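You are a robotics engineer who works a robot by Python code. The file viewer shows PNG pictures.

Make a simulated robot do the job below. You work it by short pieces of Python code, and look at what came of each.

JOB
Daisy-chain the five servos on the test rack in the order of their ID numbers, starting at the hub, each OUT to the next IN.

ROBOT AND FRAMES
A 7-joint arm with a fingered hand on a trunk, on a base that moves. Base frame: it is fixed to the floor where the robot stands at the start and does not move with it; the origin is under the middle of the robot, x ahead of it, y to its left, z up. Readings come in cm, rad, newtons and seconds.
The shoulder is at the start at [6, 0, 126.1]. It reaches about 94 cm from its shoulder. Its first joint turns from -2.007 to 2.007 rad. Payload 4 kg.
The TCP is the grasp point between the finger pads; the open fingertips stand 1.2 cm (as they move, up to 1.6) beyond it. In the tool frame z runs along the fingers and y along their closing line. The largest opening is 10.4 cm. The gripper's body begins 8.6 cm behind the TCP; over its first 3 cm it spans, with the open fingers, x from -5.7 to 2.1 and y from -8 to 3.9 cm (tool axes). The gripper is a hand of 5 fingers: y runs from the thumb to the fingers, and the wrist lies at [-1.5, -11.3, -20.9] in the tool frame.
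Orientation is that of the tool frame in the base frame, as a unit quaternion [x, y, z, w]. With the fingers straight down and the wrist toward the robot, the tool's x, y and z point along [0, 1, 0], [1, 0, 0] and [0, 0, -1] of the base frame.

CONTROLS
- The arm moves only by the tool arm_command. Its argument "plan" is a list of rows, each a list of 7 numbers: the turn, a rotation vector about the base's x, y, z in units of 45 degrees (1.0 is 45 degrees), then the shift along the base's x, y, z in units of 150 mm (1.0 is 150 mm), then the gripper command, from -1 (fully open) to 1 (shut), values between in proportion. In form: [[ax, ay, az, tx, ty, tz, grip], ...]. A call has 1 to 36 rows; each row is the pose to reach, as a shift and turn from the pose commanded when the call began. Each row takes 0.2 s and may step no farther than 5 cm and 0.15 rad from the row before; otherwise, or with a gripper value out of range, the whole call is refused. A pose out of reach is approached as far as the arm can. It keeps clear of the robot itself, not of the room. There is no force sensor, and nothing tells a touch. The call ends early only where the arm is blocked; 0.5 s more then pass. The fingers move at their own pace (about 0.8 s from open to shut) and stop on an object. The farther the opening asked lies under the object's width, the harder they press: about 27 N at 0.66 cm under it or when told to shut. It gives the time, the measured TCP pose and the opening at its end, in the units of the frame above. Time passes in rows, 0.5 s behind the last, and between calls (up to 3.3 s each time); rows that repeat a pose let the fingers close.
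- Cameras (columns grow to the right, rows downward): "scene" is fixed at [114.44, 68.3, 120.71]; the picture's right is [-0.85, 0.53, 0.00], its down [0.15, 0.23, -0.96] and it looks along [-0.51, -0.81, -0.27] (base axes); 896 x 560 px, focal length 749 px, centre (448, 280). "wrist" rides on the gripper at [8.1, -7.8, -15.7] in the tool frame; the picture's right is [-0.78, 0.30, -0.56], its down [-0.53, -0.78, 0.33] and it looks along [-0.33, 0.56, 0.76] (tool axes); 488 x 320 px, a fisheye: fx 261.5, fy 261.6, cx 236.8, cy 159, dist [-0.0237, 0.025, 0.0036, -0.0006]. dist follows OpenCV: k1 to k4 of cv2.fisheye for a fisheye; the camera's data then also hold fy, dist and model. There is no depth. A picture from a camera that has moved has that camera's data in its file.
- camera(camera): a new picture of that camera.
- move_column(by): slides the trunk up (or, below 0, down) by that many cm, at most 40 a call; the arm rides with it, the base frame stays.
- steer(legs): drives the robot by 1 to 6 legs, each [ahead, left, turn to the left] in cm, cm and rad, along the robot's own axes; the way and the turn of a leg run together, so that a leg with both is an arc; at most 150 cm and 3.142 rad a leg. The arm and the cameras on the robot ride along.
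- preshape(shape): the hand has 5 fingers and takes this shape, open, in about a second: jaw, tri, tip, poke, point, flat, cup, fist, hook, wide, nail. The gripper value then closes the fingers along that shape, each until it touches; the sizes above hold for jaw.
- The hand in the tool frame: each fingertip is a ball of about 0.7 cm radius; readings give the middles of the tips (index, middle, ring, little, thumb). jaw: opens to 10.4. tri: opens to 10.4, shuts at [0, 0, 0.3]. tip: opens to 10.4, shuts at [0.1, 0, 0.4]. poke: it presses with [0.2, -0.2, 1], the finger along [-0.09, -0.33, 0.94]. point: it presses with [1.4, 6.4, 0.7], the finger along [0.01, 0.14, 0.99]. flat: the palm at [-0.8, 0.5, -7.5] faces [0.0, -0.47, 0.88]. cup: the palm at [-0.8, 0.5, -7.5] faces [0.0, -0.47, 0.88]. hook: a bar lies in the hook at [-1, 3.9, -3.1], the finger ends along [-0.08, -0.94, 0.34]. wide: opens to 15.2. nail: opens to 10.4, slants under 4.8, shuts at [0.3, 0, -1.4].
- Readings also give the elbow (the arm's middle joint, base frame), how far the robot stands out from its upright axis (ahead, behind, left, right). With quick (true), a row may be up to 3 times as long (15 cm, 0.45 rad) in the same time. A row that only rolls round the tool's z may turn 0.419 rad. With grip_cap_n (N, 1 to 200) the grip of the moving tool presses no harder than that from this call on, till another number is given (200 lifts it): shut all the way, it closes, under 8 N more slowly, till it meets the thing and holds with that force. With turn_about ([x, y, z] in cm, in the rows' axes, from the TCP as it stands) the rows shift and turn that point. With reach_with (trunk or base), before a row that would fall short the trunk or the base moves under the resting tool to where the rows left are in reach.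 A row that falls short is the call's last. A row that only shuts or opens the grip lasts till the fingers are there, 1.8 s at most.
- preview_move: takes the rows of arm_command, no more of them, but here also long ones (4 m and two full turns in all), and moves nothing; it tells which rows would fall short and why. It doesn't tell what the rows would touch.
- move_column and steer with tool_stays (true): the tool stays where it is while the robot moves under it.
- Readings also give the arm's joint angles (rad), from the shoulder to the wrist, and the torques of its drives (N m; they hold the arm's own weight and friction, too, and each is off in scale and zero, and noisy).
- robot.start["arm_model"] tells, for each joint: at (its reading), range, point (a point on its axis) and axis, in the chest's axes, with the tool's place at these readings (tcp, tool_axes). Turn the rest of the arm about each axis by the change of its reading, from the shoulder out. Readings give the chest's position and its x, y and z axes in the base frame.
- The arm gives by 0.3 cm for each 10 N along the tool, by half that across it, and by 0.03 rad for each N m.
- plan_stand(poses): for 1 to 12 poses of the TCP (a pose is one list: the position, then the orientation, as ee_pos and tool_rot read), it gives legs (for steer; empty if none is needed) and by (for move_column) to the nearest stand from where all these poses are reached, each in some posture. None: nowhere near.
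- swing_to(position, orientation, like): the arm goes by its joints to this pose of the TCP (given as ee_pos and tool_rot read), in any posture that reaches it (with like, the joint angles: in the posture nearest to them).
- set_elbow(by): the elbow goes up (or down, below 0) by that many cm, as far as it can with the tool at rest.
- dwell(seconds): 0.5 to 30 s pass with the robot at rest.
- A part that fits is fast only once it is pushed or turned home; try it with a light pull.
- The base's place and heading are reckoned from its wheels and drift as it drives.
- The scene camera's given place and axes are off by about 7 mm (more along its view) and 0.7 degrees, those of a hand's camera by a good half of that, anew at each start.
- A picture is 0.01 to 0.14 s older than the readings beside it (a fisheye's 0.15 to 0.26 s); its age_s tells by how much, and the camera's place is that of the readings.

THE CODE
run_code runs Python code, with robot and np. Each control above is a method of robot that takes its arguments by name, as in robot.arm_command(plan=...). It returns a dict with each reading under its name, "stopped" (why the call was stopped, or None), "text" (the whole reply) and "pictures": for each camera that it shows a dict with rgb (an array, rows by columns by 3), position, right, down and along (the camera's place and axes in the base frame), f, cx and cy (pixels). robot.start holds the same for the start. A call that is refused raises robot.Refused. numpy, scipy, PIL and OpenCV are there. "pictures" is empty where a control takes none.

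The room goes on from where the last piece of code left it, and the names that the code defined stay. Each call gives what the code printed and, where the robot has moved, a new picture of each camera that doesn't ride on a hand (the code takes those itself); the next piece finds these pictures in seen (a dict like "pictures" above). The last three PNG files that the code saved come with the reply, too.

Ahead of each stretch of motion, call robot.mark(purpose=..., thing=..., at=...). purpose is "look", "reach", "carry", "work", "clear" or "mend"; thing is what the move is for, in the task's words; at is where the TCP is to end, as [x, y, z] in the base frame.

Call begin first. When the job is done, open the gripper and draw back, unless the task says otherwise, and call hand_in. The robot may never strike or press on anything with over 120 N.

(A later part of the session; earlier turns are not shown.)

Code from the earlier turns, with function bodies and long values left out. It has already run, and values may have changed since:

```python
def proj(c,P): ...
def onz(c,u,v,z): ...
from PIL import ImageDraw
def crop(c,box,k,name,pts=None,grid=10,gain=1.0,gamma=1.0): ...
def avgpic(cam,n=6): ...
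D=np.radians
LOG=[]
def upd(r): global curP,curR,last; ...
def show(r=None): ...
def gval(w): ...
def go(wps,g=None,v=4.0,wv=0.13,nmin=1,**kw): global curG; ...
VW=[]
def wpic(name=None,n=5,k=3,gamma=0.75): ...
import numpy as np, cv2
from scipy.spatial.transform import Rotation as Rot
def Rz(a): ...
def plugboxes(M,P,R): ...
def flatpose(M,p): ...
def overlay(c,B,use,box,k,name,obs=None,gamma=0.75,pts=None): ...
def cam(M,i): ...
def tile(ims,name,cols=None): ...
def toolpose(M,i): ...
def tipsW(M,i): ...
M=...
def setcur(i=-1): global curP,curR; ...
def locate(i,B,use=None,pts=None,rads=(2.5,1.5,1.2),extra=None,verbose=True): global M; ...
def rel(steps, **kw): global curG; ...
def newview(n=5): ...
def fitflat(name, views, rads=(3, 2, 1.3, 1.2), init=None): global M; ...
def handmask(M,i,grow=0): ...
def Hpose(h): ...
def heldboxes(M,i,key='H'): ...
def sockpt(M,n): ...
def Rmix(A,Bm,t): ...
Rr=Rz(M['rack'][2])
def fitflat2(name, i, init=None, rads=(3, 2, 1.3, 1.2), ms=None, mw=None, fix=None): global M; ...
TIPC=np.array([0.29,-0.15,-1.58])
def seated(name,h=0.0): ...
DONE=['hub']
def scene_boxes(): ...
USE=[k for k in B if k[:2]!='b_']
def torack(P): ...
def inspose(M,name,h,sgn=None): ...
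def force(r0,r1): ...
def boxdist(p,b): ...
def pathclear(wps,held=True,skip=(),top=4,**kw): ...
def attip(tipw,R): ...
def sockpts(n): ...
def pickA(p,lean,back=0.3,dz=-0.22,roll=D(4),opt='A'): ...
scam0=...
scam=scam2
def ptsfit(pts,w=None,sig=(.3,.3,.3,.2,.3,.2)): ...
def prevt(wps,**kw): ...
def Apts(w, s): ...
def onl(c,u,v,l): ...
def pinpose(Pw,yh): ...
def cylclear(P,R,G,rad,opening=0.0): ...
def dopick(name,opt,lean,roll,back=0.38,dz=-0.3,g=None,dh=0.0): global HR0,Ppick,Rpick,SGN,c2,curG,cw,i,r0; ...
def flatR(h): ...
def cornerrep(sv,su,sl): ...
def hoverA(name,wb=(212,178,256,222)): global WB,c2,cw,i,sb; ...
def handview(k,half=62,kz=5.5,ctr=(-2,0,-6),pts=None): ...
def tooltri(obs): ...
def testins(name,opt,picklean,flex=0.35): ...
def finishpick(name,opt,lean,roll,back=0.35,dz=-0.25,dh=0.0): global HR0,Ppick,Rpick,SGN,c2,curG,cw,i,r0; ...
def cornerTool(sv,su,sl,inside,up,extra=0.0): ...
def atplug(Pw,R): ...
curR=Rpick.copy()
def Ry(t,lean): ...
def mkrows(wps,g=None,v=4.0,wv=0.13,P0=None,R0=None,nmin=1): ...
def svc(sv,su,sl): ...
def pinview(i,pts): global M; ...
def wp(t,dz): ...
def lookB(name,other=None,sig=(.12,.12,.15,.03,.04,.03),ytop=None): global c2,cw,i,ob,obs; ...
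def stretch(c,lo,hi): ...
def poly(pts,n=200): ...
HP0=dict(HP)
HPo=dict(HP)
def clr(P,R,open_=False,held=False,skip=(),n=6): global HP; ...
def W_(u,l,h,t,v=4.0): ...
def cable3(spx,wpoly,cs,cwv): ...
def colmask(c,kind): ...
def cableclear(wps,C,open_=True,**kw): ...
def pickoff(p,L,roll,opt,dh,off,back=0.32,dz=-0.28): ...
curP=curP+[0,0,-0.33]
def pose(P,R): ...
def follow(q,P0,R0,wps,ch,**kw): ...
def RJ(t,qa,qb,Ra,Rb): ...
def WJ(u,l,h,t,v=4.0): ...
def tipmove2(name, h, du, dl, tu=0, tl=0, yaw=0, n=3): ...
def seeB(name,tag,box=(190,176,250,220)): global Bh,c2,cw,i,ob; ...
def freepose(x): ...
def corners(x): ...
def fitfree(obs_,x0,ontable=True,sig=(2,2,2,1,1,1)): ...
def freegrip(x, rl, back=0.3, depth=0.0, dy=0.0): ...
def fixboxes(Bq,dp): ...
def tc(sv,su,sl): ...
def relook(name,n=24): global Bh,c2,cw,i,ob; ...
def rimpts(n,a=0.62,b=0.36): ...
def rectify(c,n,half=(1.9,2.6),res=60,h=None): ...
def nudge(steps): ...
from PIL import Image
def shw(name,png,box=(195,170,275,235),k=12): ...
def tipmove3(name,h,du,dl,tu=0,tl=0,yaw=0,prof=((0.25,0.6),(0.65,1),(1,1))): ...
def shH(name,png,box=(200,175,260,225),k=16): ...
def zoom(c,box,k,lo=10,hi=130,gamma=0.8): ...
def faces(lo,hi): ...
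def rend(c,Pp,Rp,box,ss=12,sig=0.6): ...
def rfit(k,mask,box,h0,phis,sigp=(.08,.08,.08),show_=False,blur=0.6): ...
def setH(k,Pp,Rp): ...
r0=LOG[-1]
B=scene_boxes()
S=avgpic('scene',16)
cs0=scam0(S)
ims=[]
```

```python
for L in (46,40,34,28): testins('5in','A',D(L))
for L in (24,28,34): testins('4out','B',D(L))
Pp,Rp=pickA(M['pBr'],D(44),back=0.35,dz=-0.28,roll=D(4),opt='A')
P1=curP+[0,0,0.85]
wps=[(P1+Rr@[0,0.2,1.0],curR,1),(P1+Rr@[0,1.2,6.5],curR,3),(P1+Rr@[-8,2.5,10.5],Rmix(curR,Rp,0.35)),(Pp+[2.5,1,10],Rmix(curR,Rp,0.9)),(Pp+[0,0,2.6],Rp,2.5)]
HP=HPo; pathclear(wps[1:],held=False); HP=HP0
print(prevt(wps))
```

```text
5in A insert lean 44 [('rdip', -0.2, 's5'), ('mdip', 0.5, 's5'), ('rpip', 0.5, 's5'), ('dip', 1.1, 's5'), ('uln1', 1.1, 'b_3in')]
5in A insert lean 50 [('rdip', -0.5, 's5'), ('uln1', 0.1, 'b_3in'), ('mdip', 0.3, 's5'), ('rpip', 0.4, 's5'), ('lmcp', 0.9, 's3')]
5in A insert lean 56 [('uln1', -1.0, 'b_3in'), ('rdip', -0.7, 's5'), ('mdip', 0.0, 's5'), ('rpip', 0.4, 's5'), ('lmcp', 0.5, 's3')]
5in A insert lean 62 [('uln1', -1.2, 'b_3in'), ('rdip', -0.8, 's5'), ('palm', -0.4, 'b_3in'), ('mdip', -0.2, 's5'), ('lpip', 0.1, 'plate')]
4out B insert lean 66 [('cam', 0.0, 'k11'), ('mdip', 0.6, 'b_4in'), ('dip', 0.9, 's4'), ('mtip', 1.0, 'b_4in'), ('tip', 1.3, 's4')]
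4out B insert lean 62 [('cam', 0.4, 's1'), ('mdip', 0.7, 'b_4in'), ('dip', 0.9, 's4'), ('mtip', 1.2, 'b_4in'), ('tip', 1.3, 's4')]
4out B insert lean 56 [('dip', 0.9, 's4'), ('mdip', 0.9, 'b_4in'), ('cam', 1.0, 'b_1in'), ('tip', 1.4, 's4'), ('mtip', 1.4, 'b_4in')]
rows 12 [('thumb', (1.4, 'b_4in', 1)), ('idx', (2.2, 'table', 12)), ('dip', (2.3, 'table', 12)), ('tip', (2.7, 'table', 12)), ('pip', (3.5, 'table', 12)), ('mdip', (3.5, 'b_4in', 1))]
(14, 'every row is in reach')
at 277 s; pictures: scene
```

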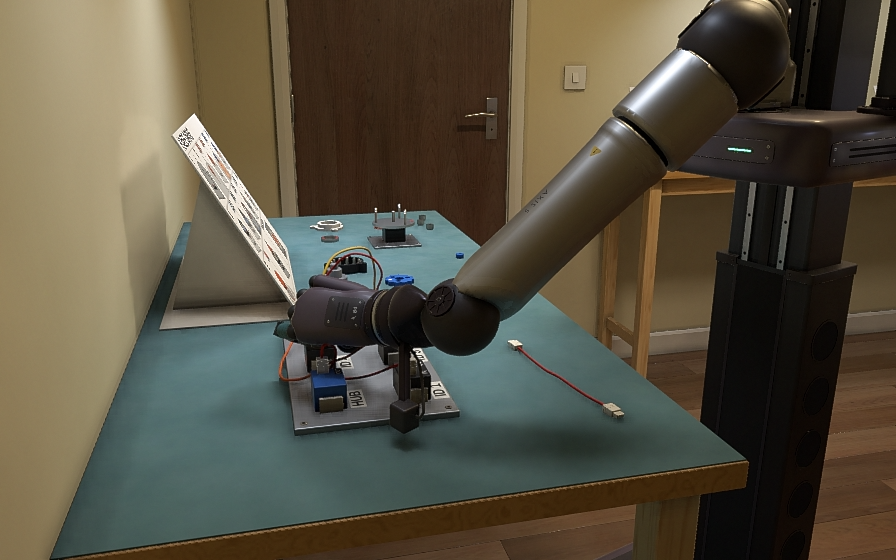

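```python
for L in (24,28,34,40): testins('5in','B',D(L))
for L in (46,40,34): testins('4out','A',D(L))
for n in ['hub','1in','1out','2in','3in','2out','3out','4in']:
    s=sockpt(M,n); best=None
    for k,e in enumerate(LOG):
        R=Rot.from_quat(e['tool_rot']).as_matrix(); P=np.array(e['ee_pos']); pin=P+R@TIPC
        if np.linalg.norm((pin-s)[:2])<1.0 and e['gripper_width']<1.2 and (best is None or pin[2]<best[0]): best=(pin[2],k,P,R)
    if best:
        z,k,P,R=best; zz=Rr.T@R[:,2]
        print(n,k,'pinch h %.2f'%(z-s[2]),'lean %.0f'%np.degrees(np.arctan2(zz[1],-zz[2])),'y',(Rr.T@R[:,1]).round(2),[(a,b,c) for a,b,c in clr(P,R,skip=('idx','thumb'),n=4)])
        print('    tips',np.array(LOG[k]['fingertips']).round(2).tolist())
```

```text
5in B insert lean 66 [('dip', 0.9, 's5'), ('cam', 1.0, 'table'), ('tip', 1.3, 's5'), ('palm', 1.8, 'b_1out'), ('mdip', 1.9, 's5')]
5in B insert lean 62 [('dip', 0.9, 's5'), ('tip', 1.4, 's5'), ('mdip', 1.9, 's5'), ('pip', 2.0, 's4'), ('cam', 2.1, 'table')]
5in B insert lean 56 [('dip', 0.9, 's5'), ('tip', 1.4, 's5'), ('mdip', 2.0, 's5'), ('pip', 2.0, 's4'), ('imcp', 2.7, 'b_1out')]
5in B insert lean 50 [('dip', 0.9, 's5'), ('tip', 1.5, 's5'), ('mdip', 2.1, 's5'), ('pip', 2.1, 's4'), ('mpip', 3.0, 's5')]
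4out A insert lean 44 [('lpip', 0.2, 's2'), ('ltip', 0.5, 'b_2in'), ('ldip', 0.8, 's2'), ('lmcp', 0.8, 'b_2in'), ('mdip', 1.0, 's4')]
4out A insert lean 50 [('uln1', 0.1, 'b_2out'), ('lpip', 0.2, 'k21'), ('ltip', 0.4, 's2'), ('lmcp', 0.6, 's2'), ('ldip', 0.8, 's2')]
4out A insert lean 56 [('uln1', -1.0, 'b_2out'), ('ltip', -0.1, 's2'), ('lmcp', 0.1, 's2'), ('lpip', 0.3, 'k21'), ('palm', 0.6, 'b_2out')]
hub 28 pinch h 0.78 lean -63 y [0.99 0.14 0.05] [('mdip', 0.3, 'b_hub'), ('dip', 0.8, 'shub'), ('cam', 1.3, 'table'), ('tip', 1.4, 'shub')]
    tips [[0.3, 0.94, -1.29], [-0.82, -0.2, -5.94], [-2.58, -0.42, -6.57], [-3.68, -0.51, -7.04], [0.22, -1.09, -1.71]]
1in 45 pinch h 2.93 lean 6 y [0.12 0.99 0.1 ] [('tip', 1.5, 'b_1out'), ('dip', 1.9, 'b_1in'), ('mdip', 2.1, 'b_1in'), ('rdip', 3.2, 'b_1in')]
    tips [[0.03, 0.6, 0.52], [-0.89, -0.17, -5.93], [-2.5, -0.43, -6.45], [-3.66, -0.56, -7.14], [0.01, -0.96, 0.26]]
1out 57 pinch h 0.84 lean -61 y [1.   0.06 0.06] [('mdip', 0.4, 'b_1in'), ('dip', 0.8, 's1'), ('mtip', 1.2, 'b_1in'), ('tip', 1.4, 's1')]
    tips [[0.35, 0.99, -1.26], [-0.87, -0.19, -5.86], [-2.51, -0.44, -6.64], [-3.66, -0.56, -7.09], [-0.13, -1.21, -1.67]]
2in 65 pinch h 1.92 lean 53 y [ 1.   -0.07  0.02] [('mdip', -0.4, 'b_2out'), ('rdip', 0.4, 's2'), ('rpip', 0.7, 's2'), ('lmcp', 0.8, 'poster')]
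    tips [[0.53, 0.86, -1.33], [-0.8, -0.2, -5.88], [-2.51, -0.38, -6.54], [-3.67, -0.57, -7.09], [0.32, -1.3, -1.45]]
3in 93 pinch h 0.99 lean 48 y [ 1.   -0.08  0.04] [('mdip', -1.0, 'b_3out'), ('rdip', -0.1, 's3'), ('rpip', 0.5, 's3'), ('mtip', 0.5, 'b_3out')]
    tips [[0.43, 0.93, -1.31], [-0.83, -0.26, -5.96], [-2.64, -0.33, -6.48], [-3.73, -0.48, -7.07], [0.38, -1.25, -1.52]]
2out 107 pinch h 1.18 lean -58 y [ 0.99 -0.02  0.12] [('cam', 0.7, 's5'), ('mdip', 0.8, 'b_2out'), ('dip', 1.2, 's2'), ('tip', 1.3, 's2')]
    tips [[0.32, 0.8, -1.22], [-0.78, -0.23, -5.88], [-2.48, -0.42, -6.55], [-3.64, -0.55, -6.98], [-0.08, -1.31, -1.55]]
3out 116 pinch h 1.46 lean 68 y [ 0.99  0.04 -0.12] [('lpip', 0.7, 'table'), ('rpip', 0.9, 'plate'), ('dip', 1.2, 's3'), ('mdip', 1.5, 's3')]
    tips [[0.45, 0.88, -1.38], [-0.95, -0.2, -5.87], [-2.59, -0.48, -6.48], [-3.72, -0.45, -7.07], [0.39, -1.22, -1.55]]
4in 155 pinch h 0.74 lean -61 y [ 0.95 -0.07  0.3 ] [('mdip', 0.2, 'b_4in'), ('cam', 0.5, 'table'), ('tip', 0.7, 's4'), ('dip', 1.3, 's4')]
    tips [[0.34, 0.67, -1.45], [-0.95, -0.23, -5.89], [-2.5, -0.53, -6.51], [-3.76, -0.53, -7.08], [-0.32, -0.87, -1.85]]
at 277 s; pictures: none, as the robot has not moved
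```

```python
s5o=sockpt(M,'5out'); cand=[]
for k in range(len(VW)):
    if 'v%d'%k not in M: continue
    c=cam(M,k); d=s5o-np.array(c['position']); dist=np.linalg.norm(d)
    p=proj(c,[s5o])[0]
    if 20<p[0]<468 and 20<p[1]<300 and d@np.array(c['along'])>0.4*dist:
        hm=handmask(M,k,0)
        cand.append((dist,k,p,np.degrees(np.arcsin(-d[2]/dist))))
cand.sort(key=lambda a:a[0]); ims=[]; used=[]
for dist,k,p,el in cand:
    P=np.array(cam(M,k)['position'])
    if any(np.linalg.norm(P-u)<2.5 for u in used): continue
    used.append(P); c=cam(M,k); Bq={'cap':(s5o+[0,0,0.25],)+tuple(seated('5out')[1:])}
    im=crop(c,(int(p[0]-30),int(p[1]-30),int(p[0]+30),int(p[1]+30)),7,None,gamma=0.6,grid=0,pts=proj(c,[s5o,s5o+[0,0,0.5],s5o+[0,0,1.0]])); ImageDraw.Draw(im).text((10,10),'%d d%.0f el%.0f'%(k,dist,el),fill=(0,255,0)); ims.append(im)
    if len(ims)==8: break
tile(ims,'n22.png',cols=4)
for L in (46,50,52,54):
  for roll in (4,2):
    Pp,Rp=pickA(M['pBr'],D(L),back=0.45,dz=-0.28,roll=D(roll),opt='A')
    cp=Pp+Rp@[8.1,-7.8,-15.7]; print(L,roll,'cam',cp.round(1),'h',(cp[2]-85.1).round(2),clr(Pp,Rp,open_=True,skip=('idx','thumb'),n=5))
print([onz(cs0,u,v,85.1) for u,v in ((745,462),(600,343),(520,276))] if True else 0)
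```

```text
46 4 cam [52.9 12.6 89.2] h 4.05 [('dip', -0.3, 'table'), ('tip', 0.1, 'table'), ('pip', 0.8, 'table'), ('tmp', 1.6, 'table'), ('mdip', 1.6, 'table')]
46 2 cam [53.  12.6 89.4] h 4.33 [('dip', -0.5, 'table'), ('tip', 0.3, 'table'), ('pip', 0.6, 'table'), ('mdip', 1.6, 'table'), ('tmp', 1.7, 'table')]
50 4 cam [52.9 12.8 88.1] h 2.96 [('dip', -0.4, 'table'), ('tip', 0.0, 'table'), ('pip', 0.7, 'table'), ('cam', 1.0, 'table'), ('tmp', 1.3, 'table')]
50 2 cam [53.  12.8 88.3] h 3.23 [('dip', -0.5, 'table'), ('tip', 0.2, 'table'), ('pip', 0.5, 'table'), ('cam', 1.2, 'table'), ('tmp', 1.5, 'table')]
52 4 cam [53.  12.9 87.5] h 2.4 [('dip', -0.4, 'table'), ('tip', -0.0, 'table'), ('cam', 0.4, 'table'), ('pip', 0.6, 'table'), ('tmp', 1.2, 'table')]
52 2 cam [53.1 12.9 87.8] h 2.67 [('dip', -0.5, 'table'), ('tip', 0.2, 'table'), ('pip', 0.4, 'table'), ('cam', 0.7, 'table'), ('tmp', 1.4, 'table')]
54 4 cam [53.  13.  86.9] h 1.85 [('dip', -0.4, 'table'), ('cam', -0.2, 'table'), ('tip', -0.0, 'table'), ('pip', 0.5, 'table'), ('tmp', 1.1, 'table')]
54 2 cam [53.1 13.  87.2] h 2.12 [('dip', -0.5, 'table'), ('cam', 0.1, 'table'), ('tip', 0.1, 'table'), ('pip', 0.4, 'table'), ('tmp', 1.2, 'table')]
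[array([58.757, 30.244, 85.1  ]), array([48.831,  0.534, 85.1  ]), array([ 38.174, -30.499,  85.1  ])]
at 277 s; pictures: n22.png
```

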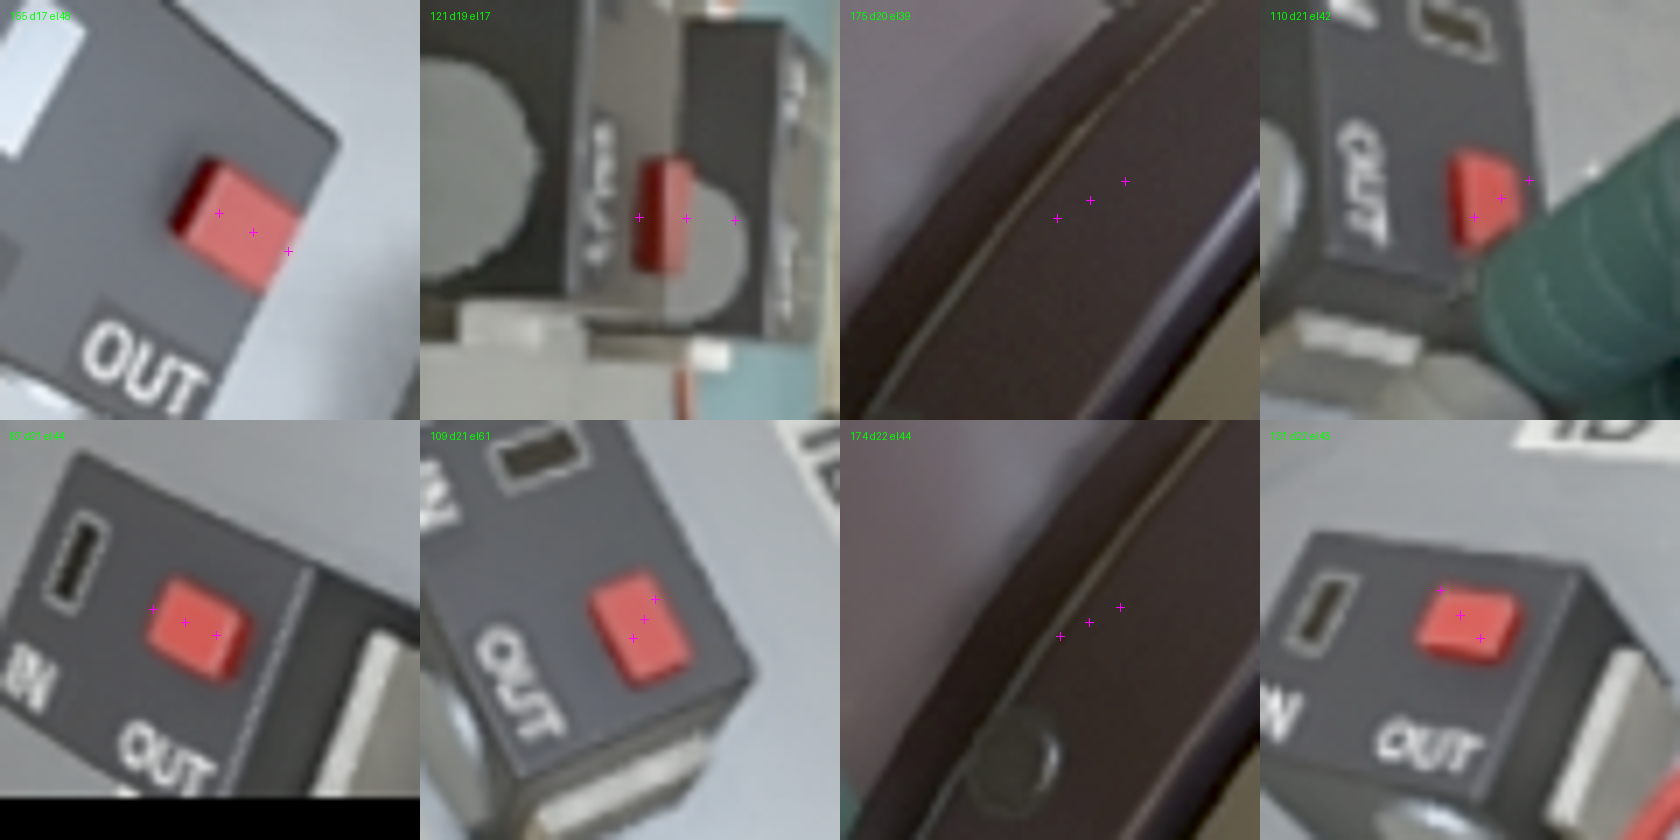

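```python
LA,RA=D(50),D(3.5)
Pp,Rp=pickA(M['pBr'],LA,back=0.42,dz=-0.28,roll=RA,opt='A')
robot.mark(purpose='clear',thing='yellow cable plug in ID4 IN',at=[float(x) for x in curP+[0,0,4]])
rel([([0,0,0.35],None,None),([0,0,0.6],None,None),([0,0,0.75],None,gval(1.5)),([0,0,0.85],None,gval(2.3)),(Rr@[0,0.15,1.7],None,None),(Rr@[0,0.6,3.8],None,None)])
c=wpic(n=3); Image.fromarray(np.clip(c['rgb'],0,255).astype(np.uint8)).resize((976,640),Image.LANCZOS).save('n23.png')
wps=[(curP+Rr@[-0.5,0.7,3.5],curR,3),(curP+Rr@[-8,2,7.5],Rmix(curR,Rp,0.35)),(Pp+[2.5,1,10],Rmix(curR,Rp,0.9)),(Pp+[0,0,2.6],Rp,2.5)]
print(prevt(wps))
```

```text
t 278.9 stopped None pos [83.95, -10.81, 91.89] rot [0.753, 0.419, -0.333, 0.383] w 2.49 tips [0.23, 1.87, -1.38] [0.35, -2.04, -1.46]
  q [-0.658, 1.604, -0.775, 1.204, -0.801, 0.82, 1.421] tau [-0.79, -20.76, -6.83, -1.52, -0.54, 1.02, -0.05] elbow [53.67, 21.58, 123.49] chest [20.28, 0.23, 124.92]
(11, 'every row is in reach')
at 279 s; pictures: scene, n23.png
```

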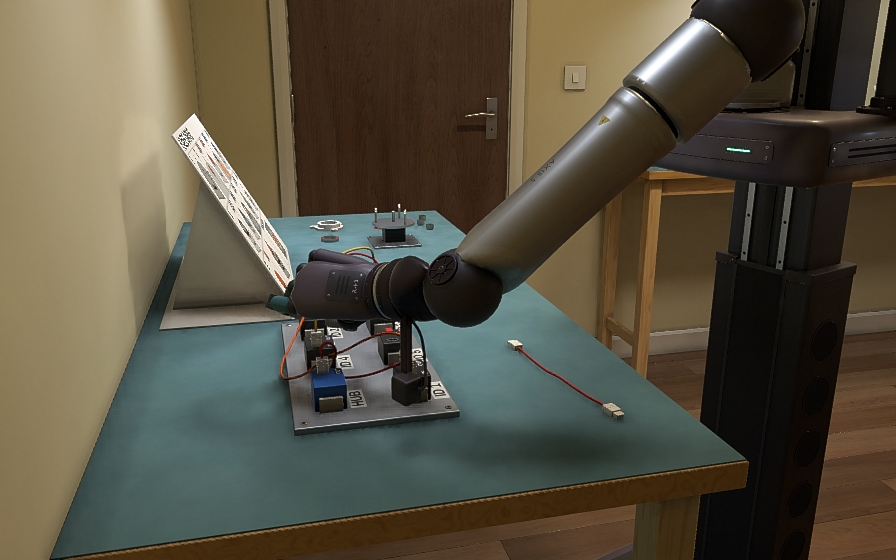

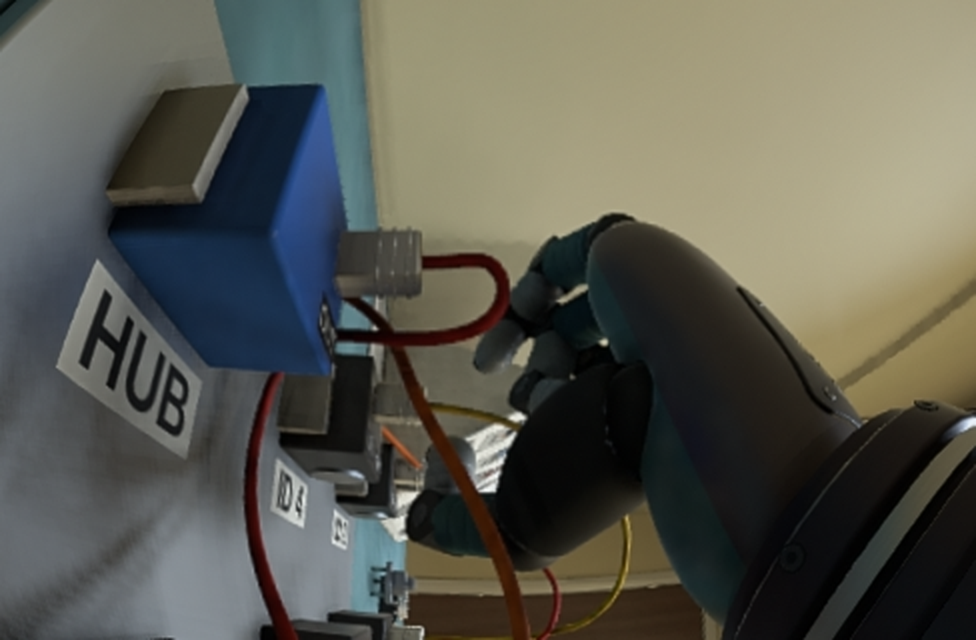

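```python
robot.mark(purpose='reach',thing='last red cable, right plug',at=[float(x) for x in Pp])
wps=[(curP+Rr@[-0.3,0.7,3.5],curR,3.5),(curP+Rr@[-8,2,7.5],Rmix(curR,Rp,0.35)),(Pp+[2.5,1,10],Rmix(curR,Rp,0.9)),(Pp+[0,0,2.4],Rp,2.5)]
go(wps,gval(2.2))
i=newview(2); i=newview(8); ob=locate(i,B,USE)
print(M['v%d'%i], toolpose(M,i)[0]-curP)
pB0=M['pBr'].copy()
cw=cam(M,i); c2=scam(VW[i]['S'])
Bf=dict(zip(('bF','nF'),plugboxes(M,*flatpose(M,M['pBr'])))); a=proj(cw,Bf['bF'][0])[0]
overlay(cw,Bf,list(Bf),(int(a[0]-45),int(a[1]-35),int(a[0]+45),int(a[1]+35)),11,'n24.png',gamma=.8)
Image.fromarray(np.clip(cw['rgb'],0,255).astype(np.uint8)).resize((976,640),Image.LANCZOS).save('n25.png')
```

```text
t 282.1 stopped None pos [59.56, -5.14, 87.17] rot [0.676, 0.602, -0.296, 0.306] w 2.24 tips [0.29, 1.81, -1.42] [0.25, -1.92, -1.51]
  q [-1.497, 1.775, -0.815, 2.11, -0.867, -0.005, 2.011] tau [0.01, -12.54, -5.51, 4.25, 0.15, 1.2, -0.03] elbow [28.44, 34.28, 117.57] chest [20.09, 0.31, 124.74]
  rows 11 err [ 0.07 -0.1   0.05] [-0.28  0.24 -0.21]
view 240 n 201 rms 1.0 corr [ 0.076 -0.029 -0.003  0.001 -0.001 -0.002] tool [59.691 -5.091 87.239]
[ 0.076 -0.029 -0.003  0.001 -0.001 -0.002] [0.131 0.049 0.069]
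at 282 s; pictures: scene, n24.png, n25.png
```

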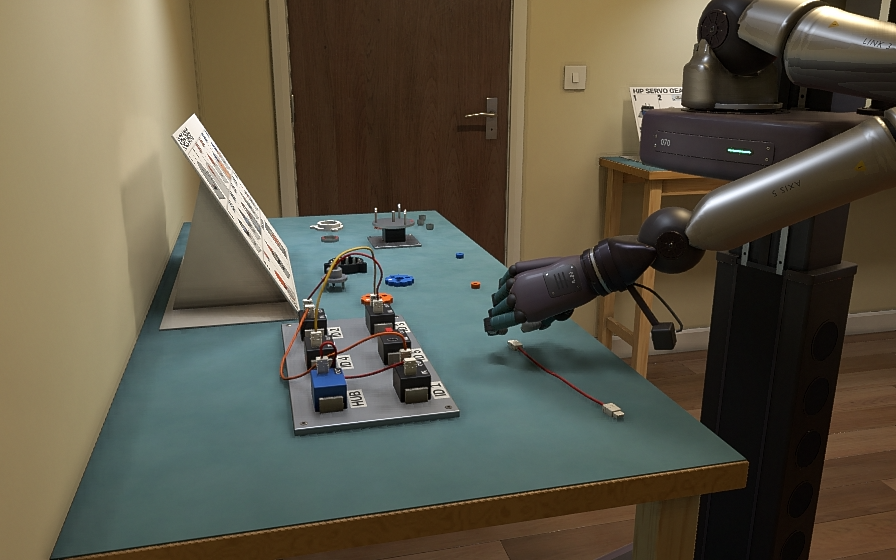

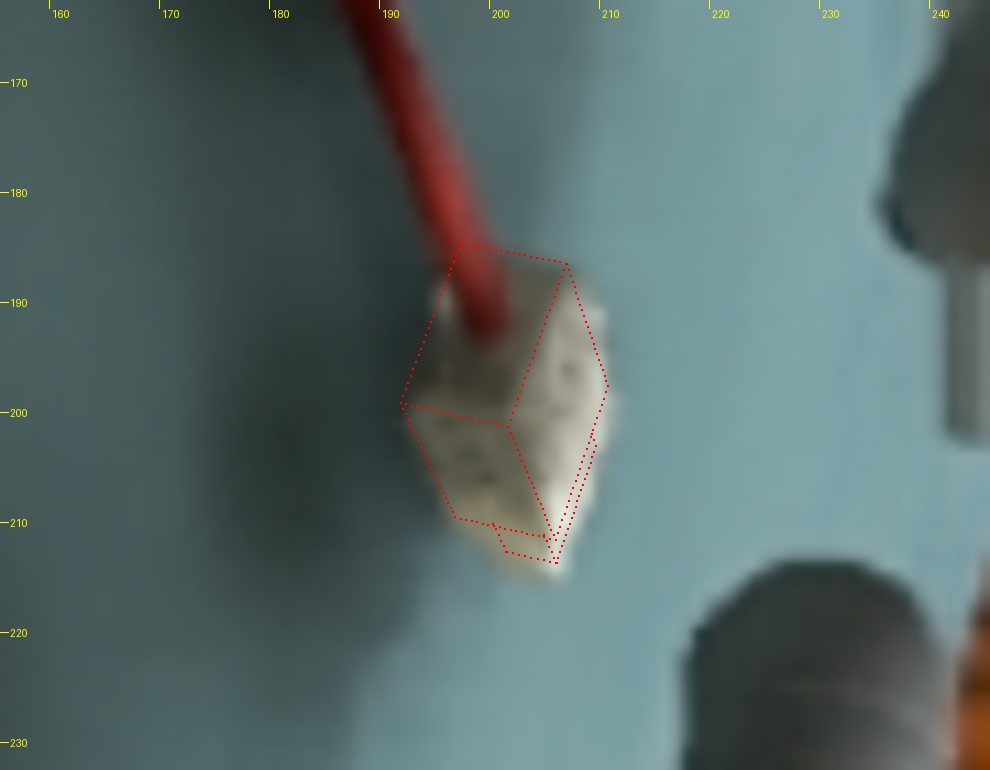

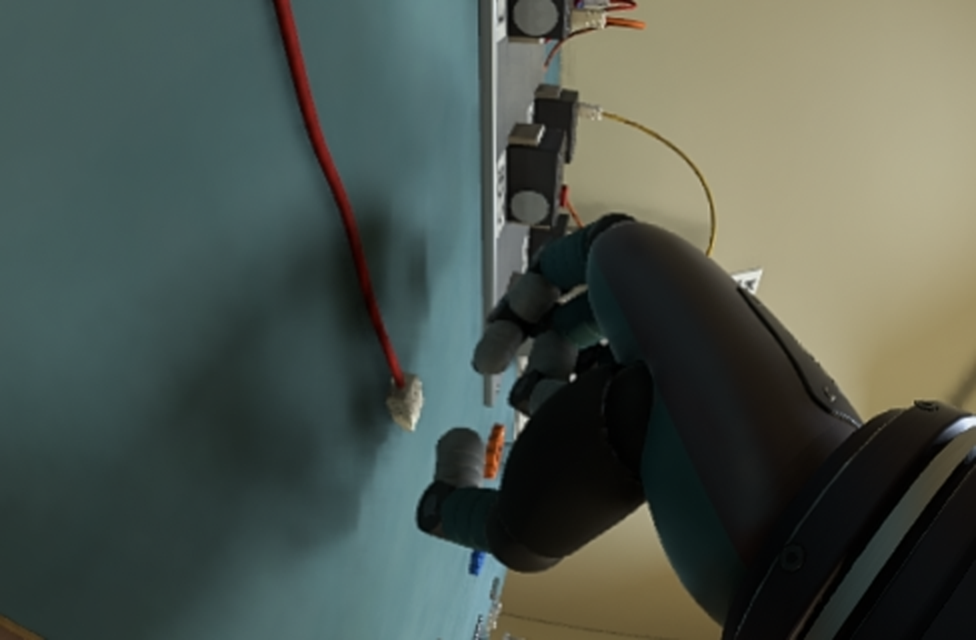

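```python
fitflat2('Br',i,rads=(2,1.3,1.2)); print(pB0)
tw=tipsW(M,i) if False else None
setcur(i); p=M['pBr'].copy()
Pp,Rp=pickA(p,LA,back=0.42,dz=-0.28,roll=RA,opt='A'); r0=LOG[-1]
print('shift',Pp-curP,np.degrees(Rot.from_matrix(Rp@curR.T).as_rotvec()).round(1))
print(prevt([(np.r_[Pp[:2],Pp[2]+1.0],Rp,1.0),(Pp,Rp,0.4)]))
```

```text
Br [59.378 -3.976 -1.737] -99.5 n 315 rms 0.95 corr [ 0.004 -0.065  0.036]
[59.377 -4.049 -1.656]
shift [-0.311  0.128 -2.438] [ 0.2 -0.1 -4.4]
(4, 'every row is in reach')
at 282 s; pictures: scene, f.png
```

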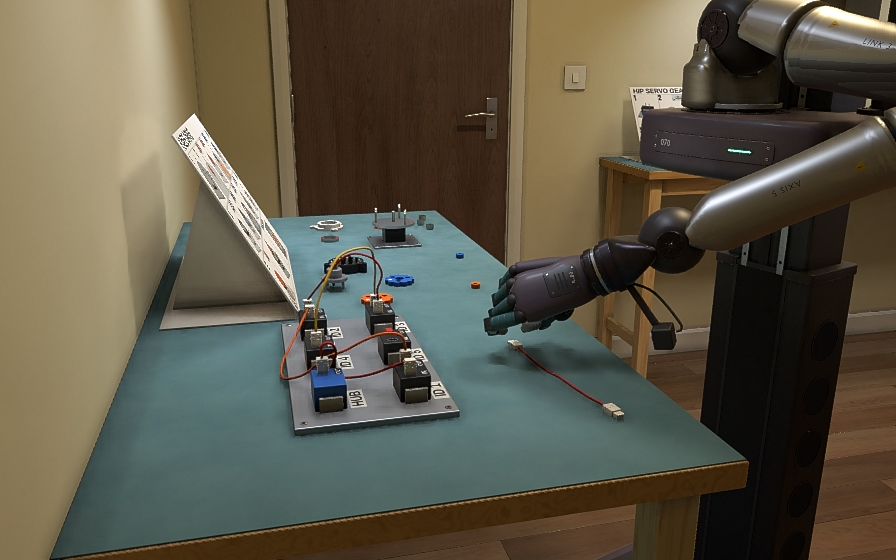

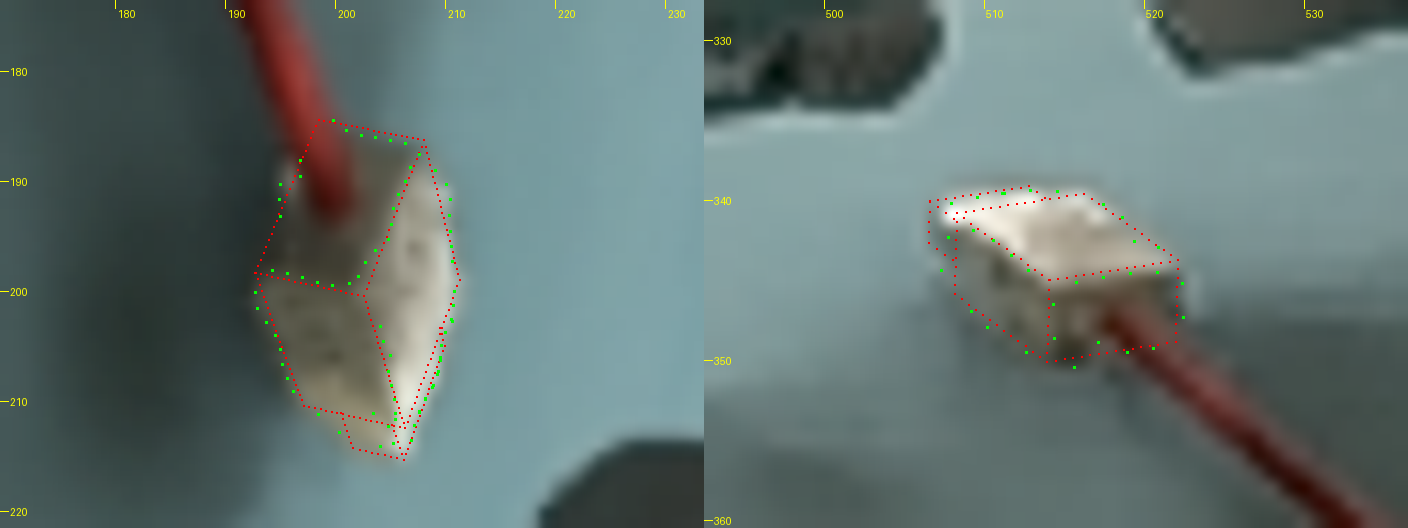

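```python
robot.mark(purpose='reach',thing='last red cable, right plug',at=[float(x) for x in Pp])
rows=mkrows([(np.r_[Pp[:2],Pp[2]+1.2],Rp,1.0),(Pp+[0,0,0.4],Rp,0.8),(Pp,Rp,0.4)],nmin=4)
rows+=[rows[-1][:6]+[1.0]]
r=robot.arm_command(plan=rows,grip_cap_n=24); curG=1.0; upd(r); show()
r=rel([([0,0,0],None,1.0)]*2,grip_cap_n=26); print('err',curP-Pp,force(r0,LOG[-1]))
Rpick=Rp; Ppick=Pp; HR0=Rp.T@Rz(p[2]); M['H']=np.r_[TIPC+[0,-0.12,0]+HR0@[0.42+0.1,0,-0.4],0,0,0]; SGN=np.sign(HR0[1,1])
i=newview(2); i=newview(8); ob=locate(i,B,USE); cw=cam(M,i); c2=scam(VW[i]['S']); Bh=heldboxes(M,i)
a=proj(c2,Bh['bH'][0])[0]
tile([overlay(cw,Bh,list(Bh),(200,170,265,225),12,None,gamma=0.7),overlay(c2,Bh,list(Bh),(int(a[0]-26),int(a[1]-26),int(a[0]+26),int(a[1]+18)),15,None,gamma=0.7)],'n26.png')
```

```text
t 284.0 stopped None pos [59.35, -4.85, 85.06] rot [0.701, 0.574, -0.304, 0.295] w 1.35 tips [0.33, 1.31, -1.31] [0.09, -1.34, -1.47]
  q [-1.37, 1.707, -0.724, 2.025, -0.939, 0.159, 2.063] tau [-0.54, -13.48, -2.28, 1.85, 0.23, -0.77, 0.1] elbow [33.3, 34.04, 120.1] chest [19.99, 0.39, 124.92]
t 285.0 stopped None pos [59.35, -4.9, 85.07] rot [0.701, 0.574, -0.304, 0.295] w 0.79 tips [0.43, 1.07, -1.4] [0.23, -1.26, -1.51]
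  q [-1.37, 1.709, -0.724, 2.025, -0.939, 0.159, 2.065] tau [-0.63, -13.1, -1.82, 1.54, 0.19, -0.7, 0.15] elbow [33.3, 34.04, 120.1] chest [20.0, 0.38, 124.92]
err [-0.061  0.072  0.349] (array([ 2.092, -2.219,  8.234]), np.float64(10.33533250287978))
view 242 n 177 rms 1.0 corr [ 0.075 -0.008 -0.03   0.001  0.    -0.001] tool [59.433 -4.896 85.06 ]
at 285 s; pictures: scene, n26.png
```

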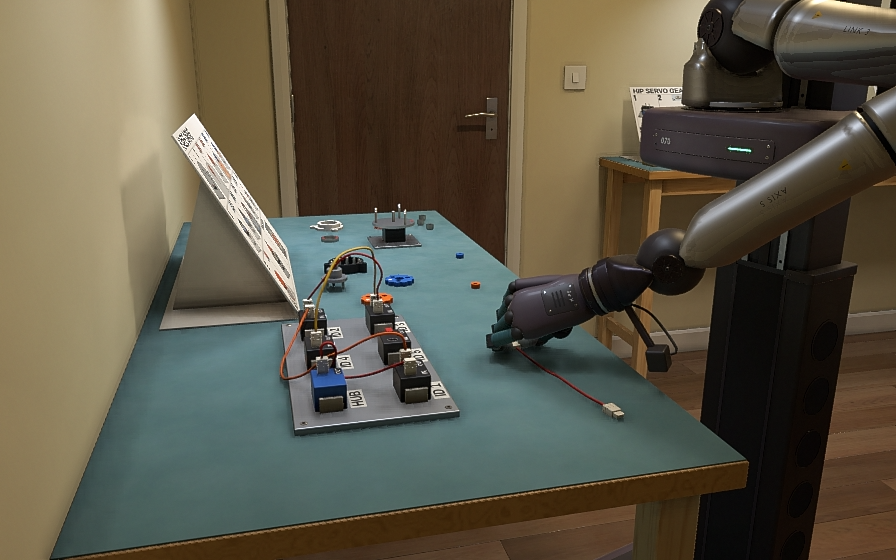

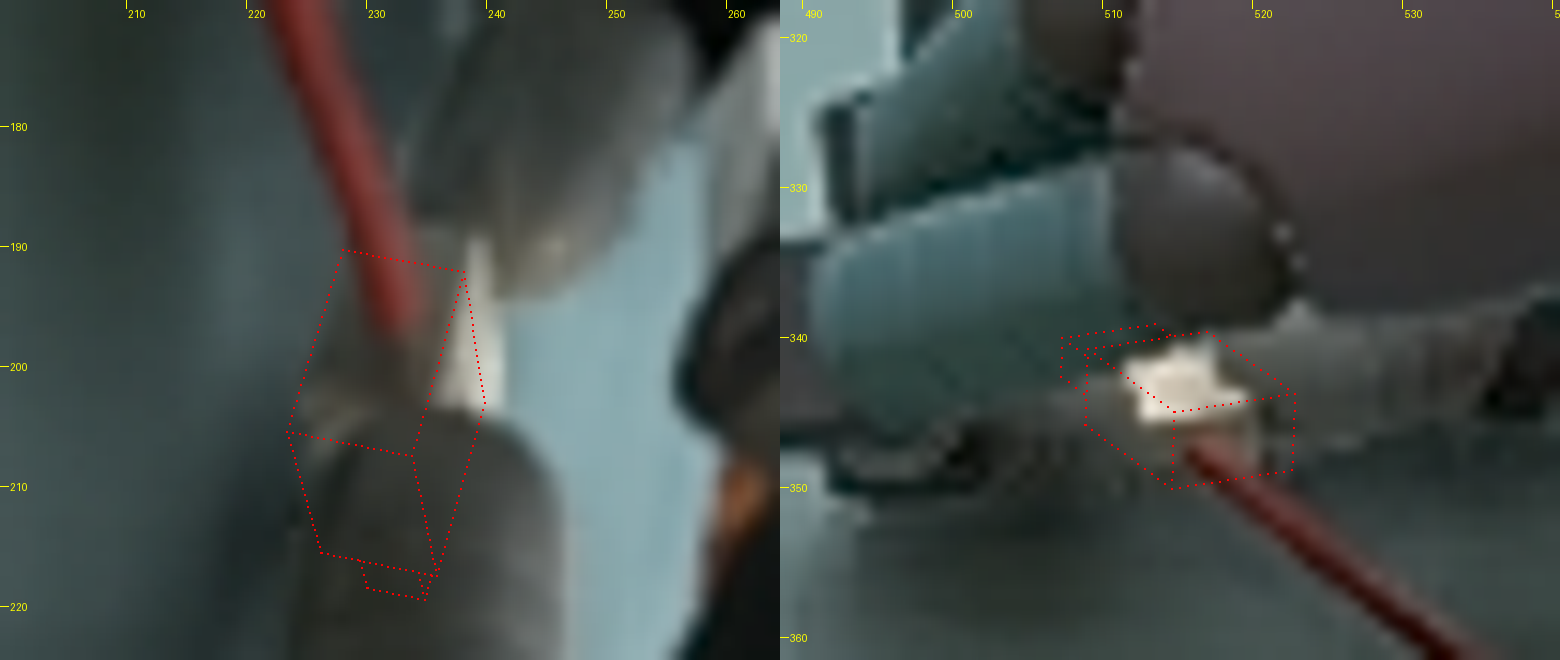

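```python
ptsfit(Apts([None,(238.7,189.3),(224.5,203.5),None,(241.3,200.5)],[None,None,None]),sig=(.15,.15,.15,.05,.05,.05))
setcur(i); curP=curP+[0,0,-0.33]
Pi,Ri=inspose(M,'5in',1.0)
zz=Rr.T@Ri[:,2]; print('lean',np.degrees(np.arctan2(zz[1],-zz[2])),(Rr.T@Ri[:,1]).round(2))
Ri=Rot.from_rotvec(Rr@np.radians([5,0,0])).as_matrix()@Ri
zz=Rr.T@Ri[:,2]; print('lean',np.degrees(np.arctan2(zz[1],-zz[2])))
Pi=attip(sockpt(M,'5in')+[0,0,1.1],Ri)
B['cap']=(sockpt(M,'5out')+[0,0,0.17],)+tuple(B['b_3in'][1:]); print(B['b_3in'])
```

```text
H [ 0.285 -0.143 -1.027] [ 0.6 -2.1 -2. ] res [ 0.   0.1 -0.  -0.1 -0.  -0. ] pinch [-0.414 -0.035  0.365]
lean 41.99002879674518 [ 1.   -0.09 -0.02]
lean 46.99002879674518
(array([ 72.559, -16.772,  89.448]), array([[ 0.   ,  0.952, -0.307],
       [ 0.   , -0.307, -0.952],
       [-1.   ,  0.   , -0.   ]]), array([0.805, 0.58 , 0.35 ]))
at 285 s; pictures: none, as the robot has not moved
```

```python
B['cap']=(sockpt(M,'5out')+[0,0,0.17],B['b_3in'][1],np.array([0.18,0.6,0.4]))
ch=np.array(last['chest position']); qn=np.array(last['joint angles'])
t0=torack(curP+curR@Hpose(M['H'])[0]); print(t0)
wps=[(curP+[0,0,1.6],curR,1.0),W_(-19.8,-1,4.5,0.12,2.5),W_(-16,-0.3,7.5,0.55,2.5),W_(-10.5,0.9,7.8,0.95,2.5),W_(-6,1.29,7.2,1.0,2.0),(Pi,Ri,1.2)]
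print(prevt(wps)); pathclear(wps[1:],top=6)
print(follow(qn,curP,curR,wps,ch)[1])
Pf=attip(sockpt(M,'5in')+[0,0,-0.72-0.25],Ri); print(clr(Pf,Ri,skip=('idx','thumb'),n=8))
```

```text
[-20.511  -0.975   0.056]
(19, 'every row is in reach')
rows 17 [('nose', (1.1, 's5', 17)), ('rpip', (1.6, 's5', 17)), ('lmcp', (1.7, 'b_3in', 17)), ('rdip', (1.7, 'cap', 17)), ('plug', (2.1, 's5', 17)), ('idx', (2.2, 's5', 17)), ('thumb', (2.2, 's5', 17)), ('mdip', (2.2, 'cap', 17))]
q [-0.43  1.77 -1.07  1.8  -0.32 -1.57  2.13] max q2 1.83 max|q6| 1.65 max|q5| 0.95 err 0.00
[('rdip', -0.1, 's5'), ('mdip', 0.1, 'cap'), ('rpip', 0.5, 's5'), ('lmcp', 0.5, 'b_3in'), ('uln1', 0.7, 'b_3in'), ('dip', 1.0, 's5'), ('mpip', 1.2, 's5'), ('ldip', 1.4, 's5')]
at 285 s; pictures: scene
```

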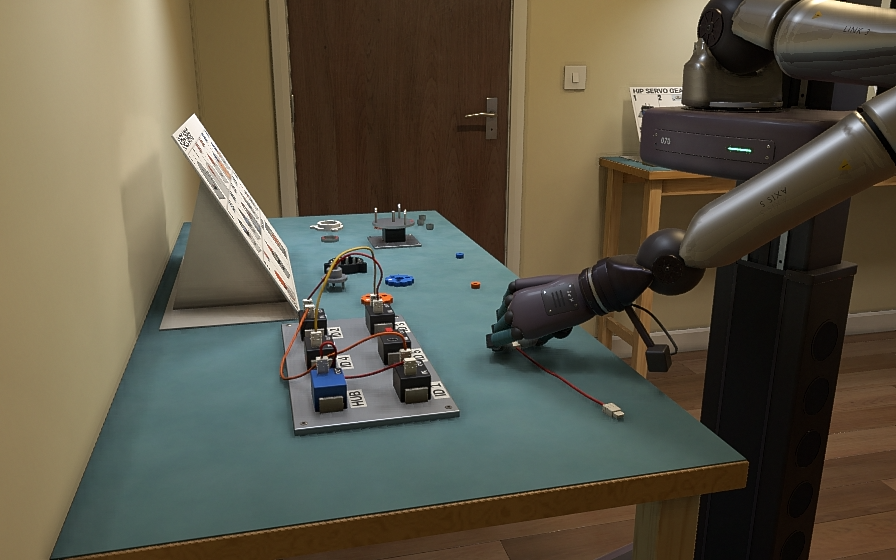

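```python
robot.mark(purpose='carry',thing='last red cable, plug to ID5 IN',at=[float(x) for x in Pi])
go(wps)
hoverA('5in')
```

```text
t 289.3 stopped None pos [75.88, -6.59, 90.15] rot [0.766, 0.504, 0.328, -0.228] w 0.67 tips [0.22, 1.07, -1.42] [0.22, -1.22, -1.44]
  q [-0.435, 1.761, -1.065, 1.817, -0.325, -1.58, 2.119] tau [-0.76, -16.83, -6.64, 1.32, 1.13, -0.53, -0.02] elbow [57.46, 14.39, 118.21] chest [20.35, 0.15, 124.88]
  rows 19 err [-0.18 -0.13 -0.2 ] [-0.08 -0.24  0.27]
view 244 n 318 rms 0.76 corr [-0.128 -0.191 -0.057 -0.003 -0.002 -0.002] tool [76.025 -6.432 90.3  ]
tip - socket (u,l,h) [-0.042  0.015  1.05 ] axis tilt u,l [0.1 4.9] yaw 0.4
at 290 s; pictures: scene, a.png, b.png
```

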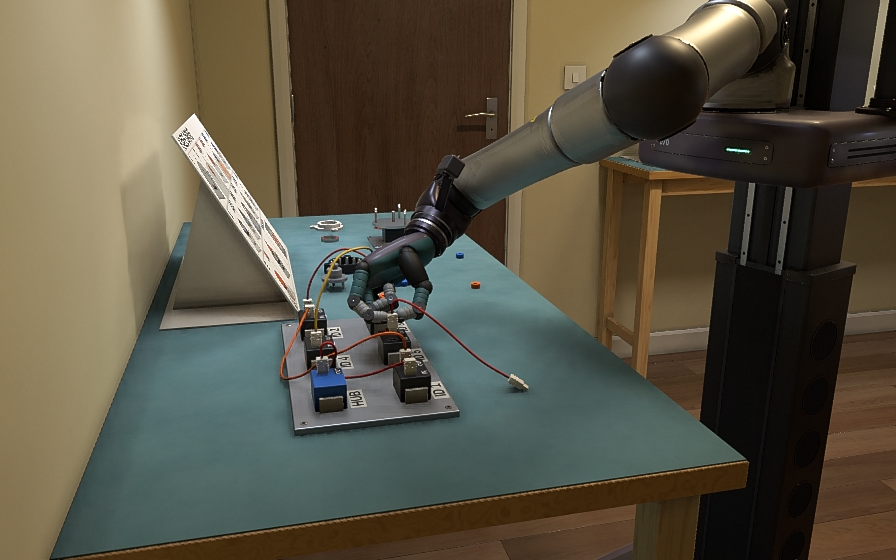

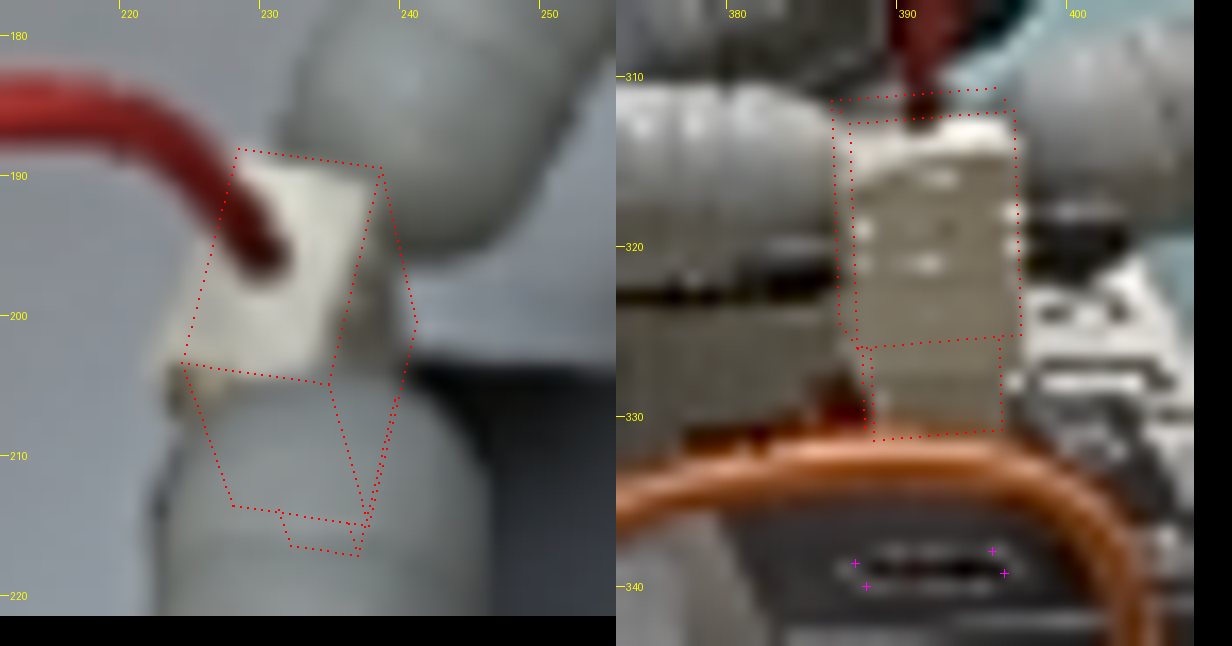

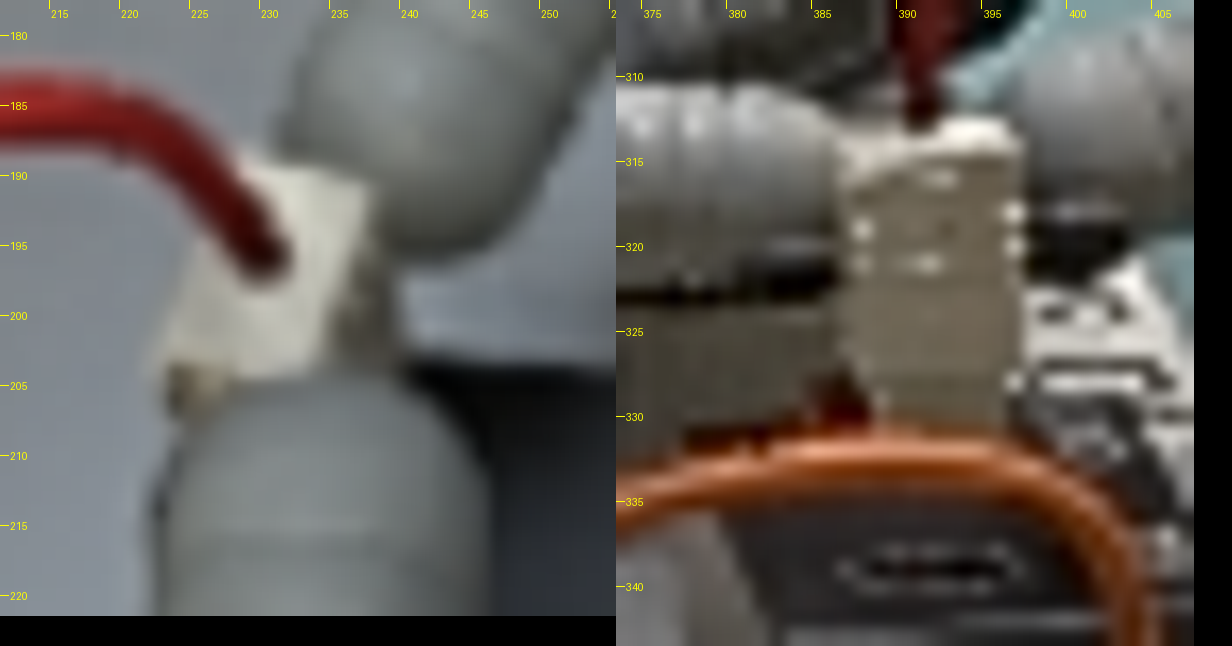

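```python
S=avgpic('scene',32); VW[i]['S']=S; c2=scam(S); cw2=wpic(n=20); i=len(VW)-1; M['v%d'%i]=M['v%d'%(i-1)].copy(); VW[i]['S']=S; ob=locate(i,B,USE); cw=cam(M,i)
tile([crop(cw,(216,182,248,214),26,None,gamma=1.0,grid=5),crop(c2,(381,308,405,343),24,None,gamma=1.0,grid=5,gain=1.3)],'n27.png')
overlay(cw,B,USE+['cap'],(130,120,330,290),6,'n28.png',gamma=0.8,pts=proj(cw,sockpts('5in')))
```

```text
view 245 n 316 rms 0.77 corr [-0.129 -0.193 -0.055 -0.003 -0.002 -0.002] tool [76.027 -6.432 90.3  ]
at 290 s; pictures: n27.png, n28.png
```

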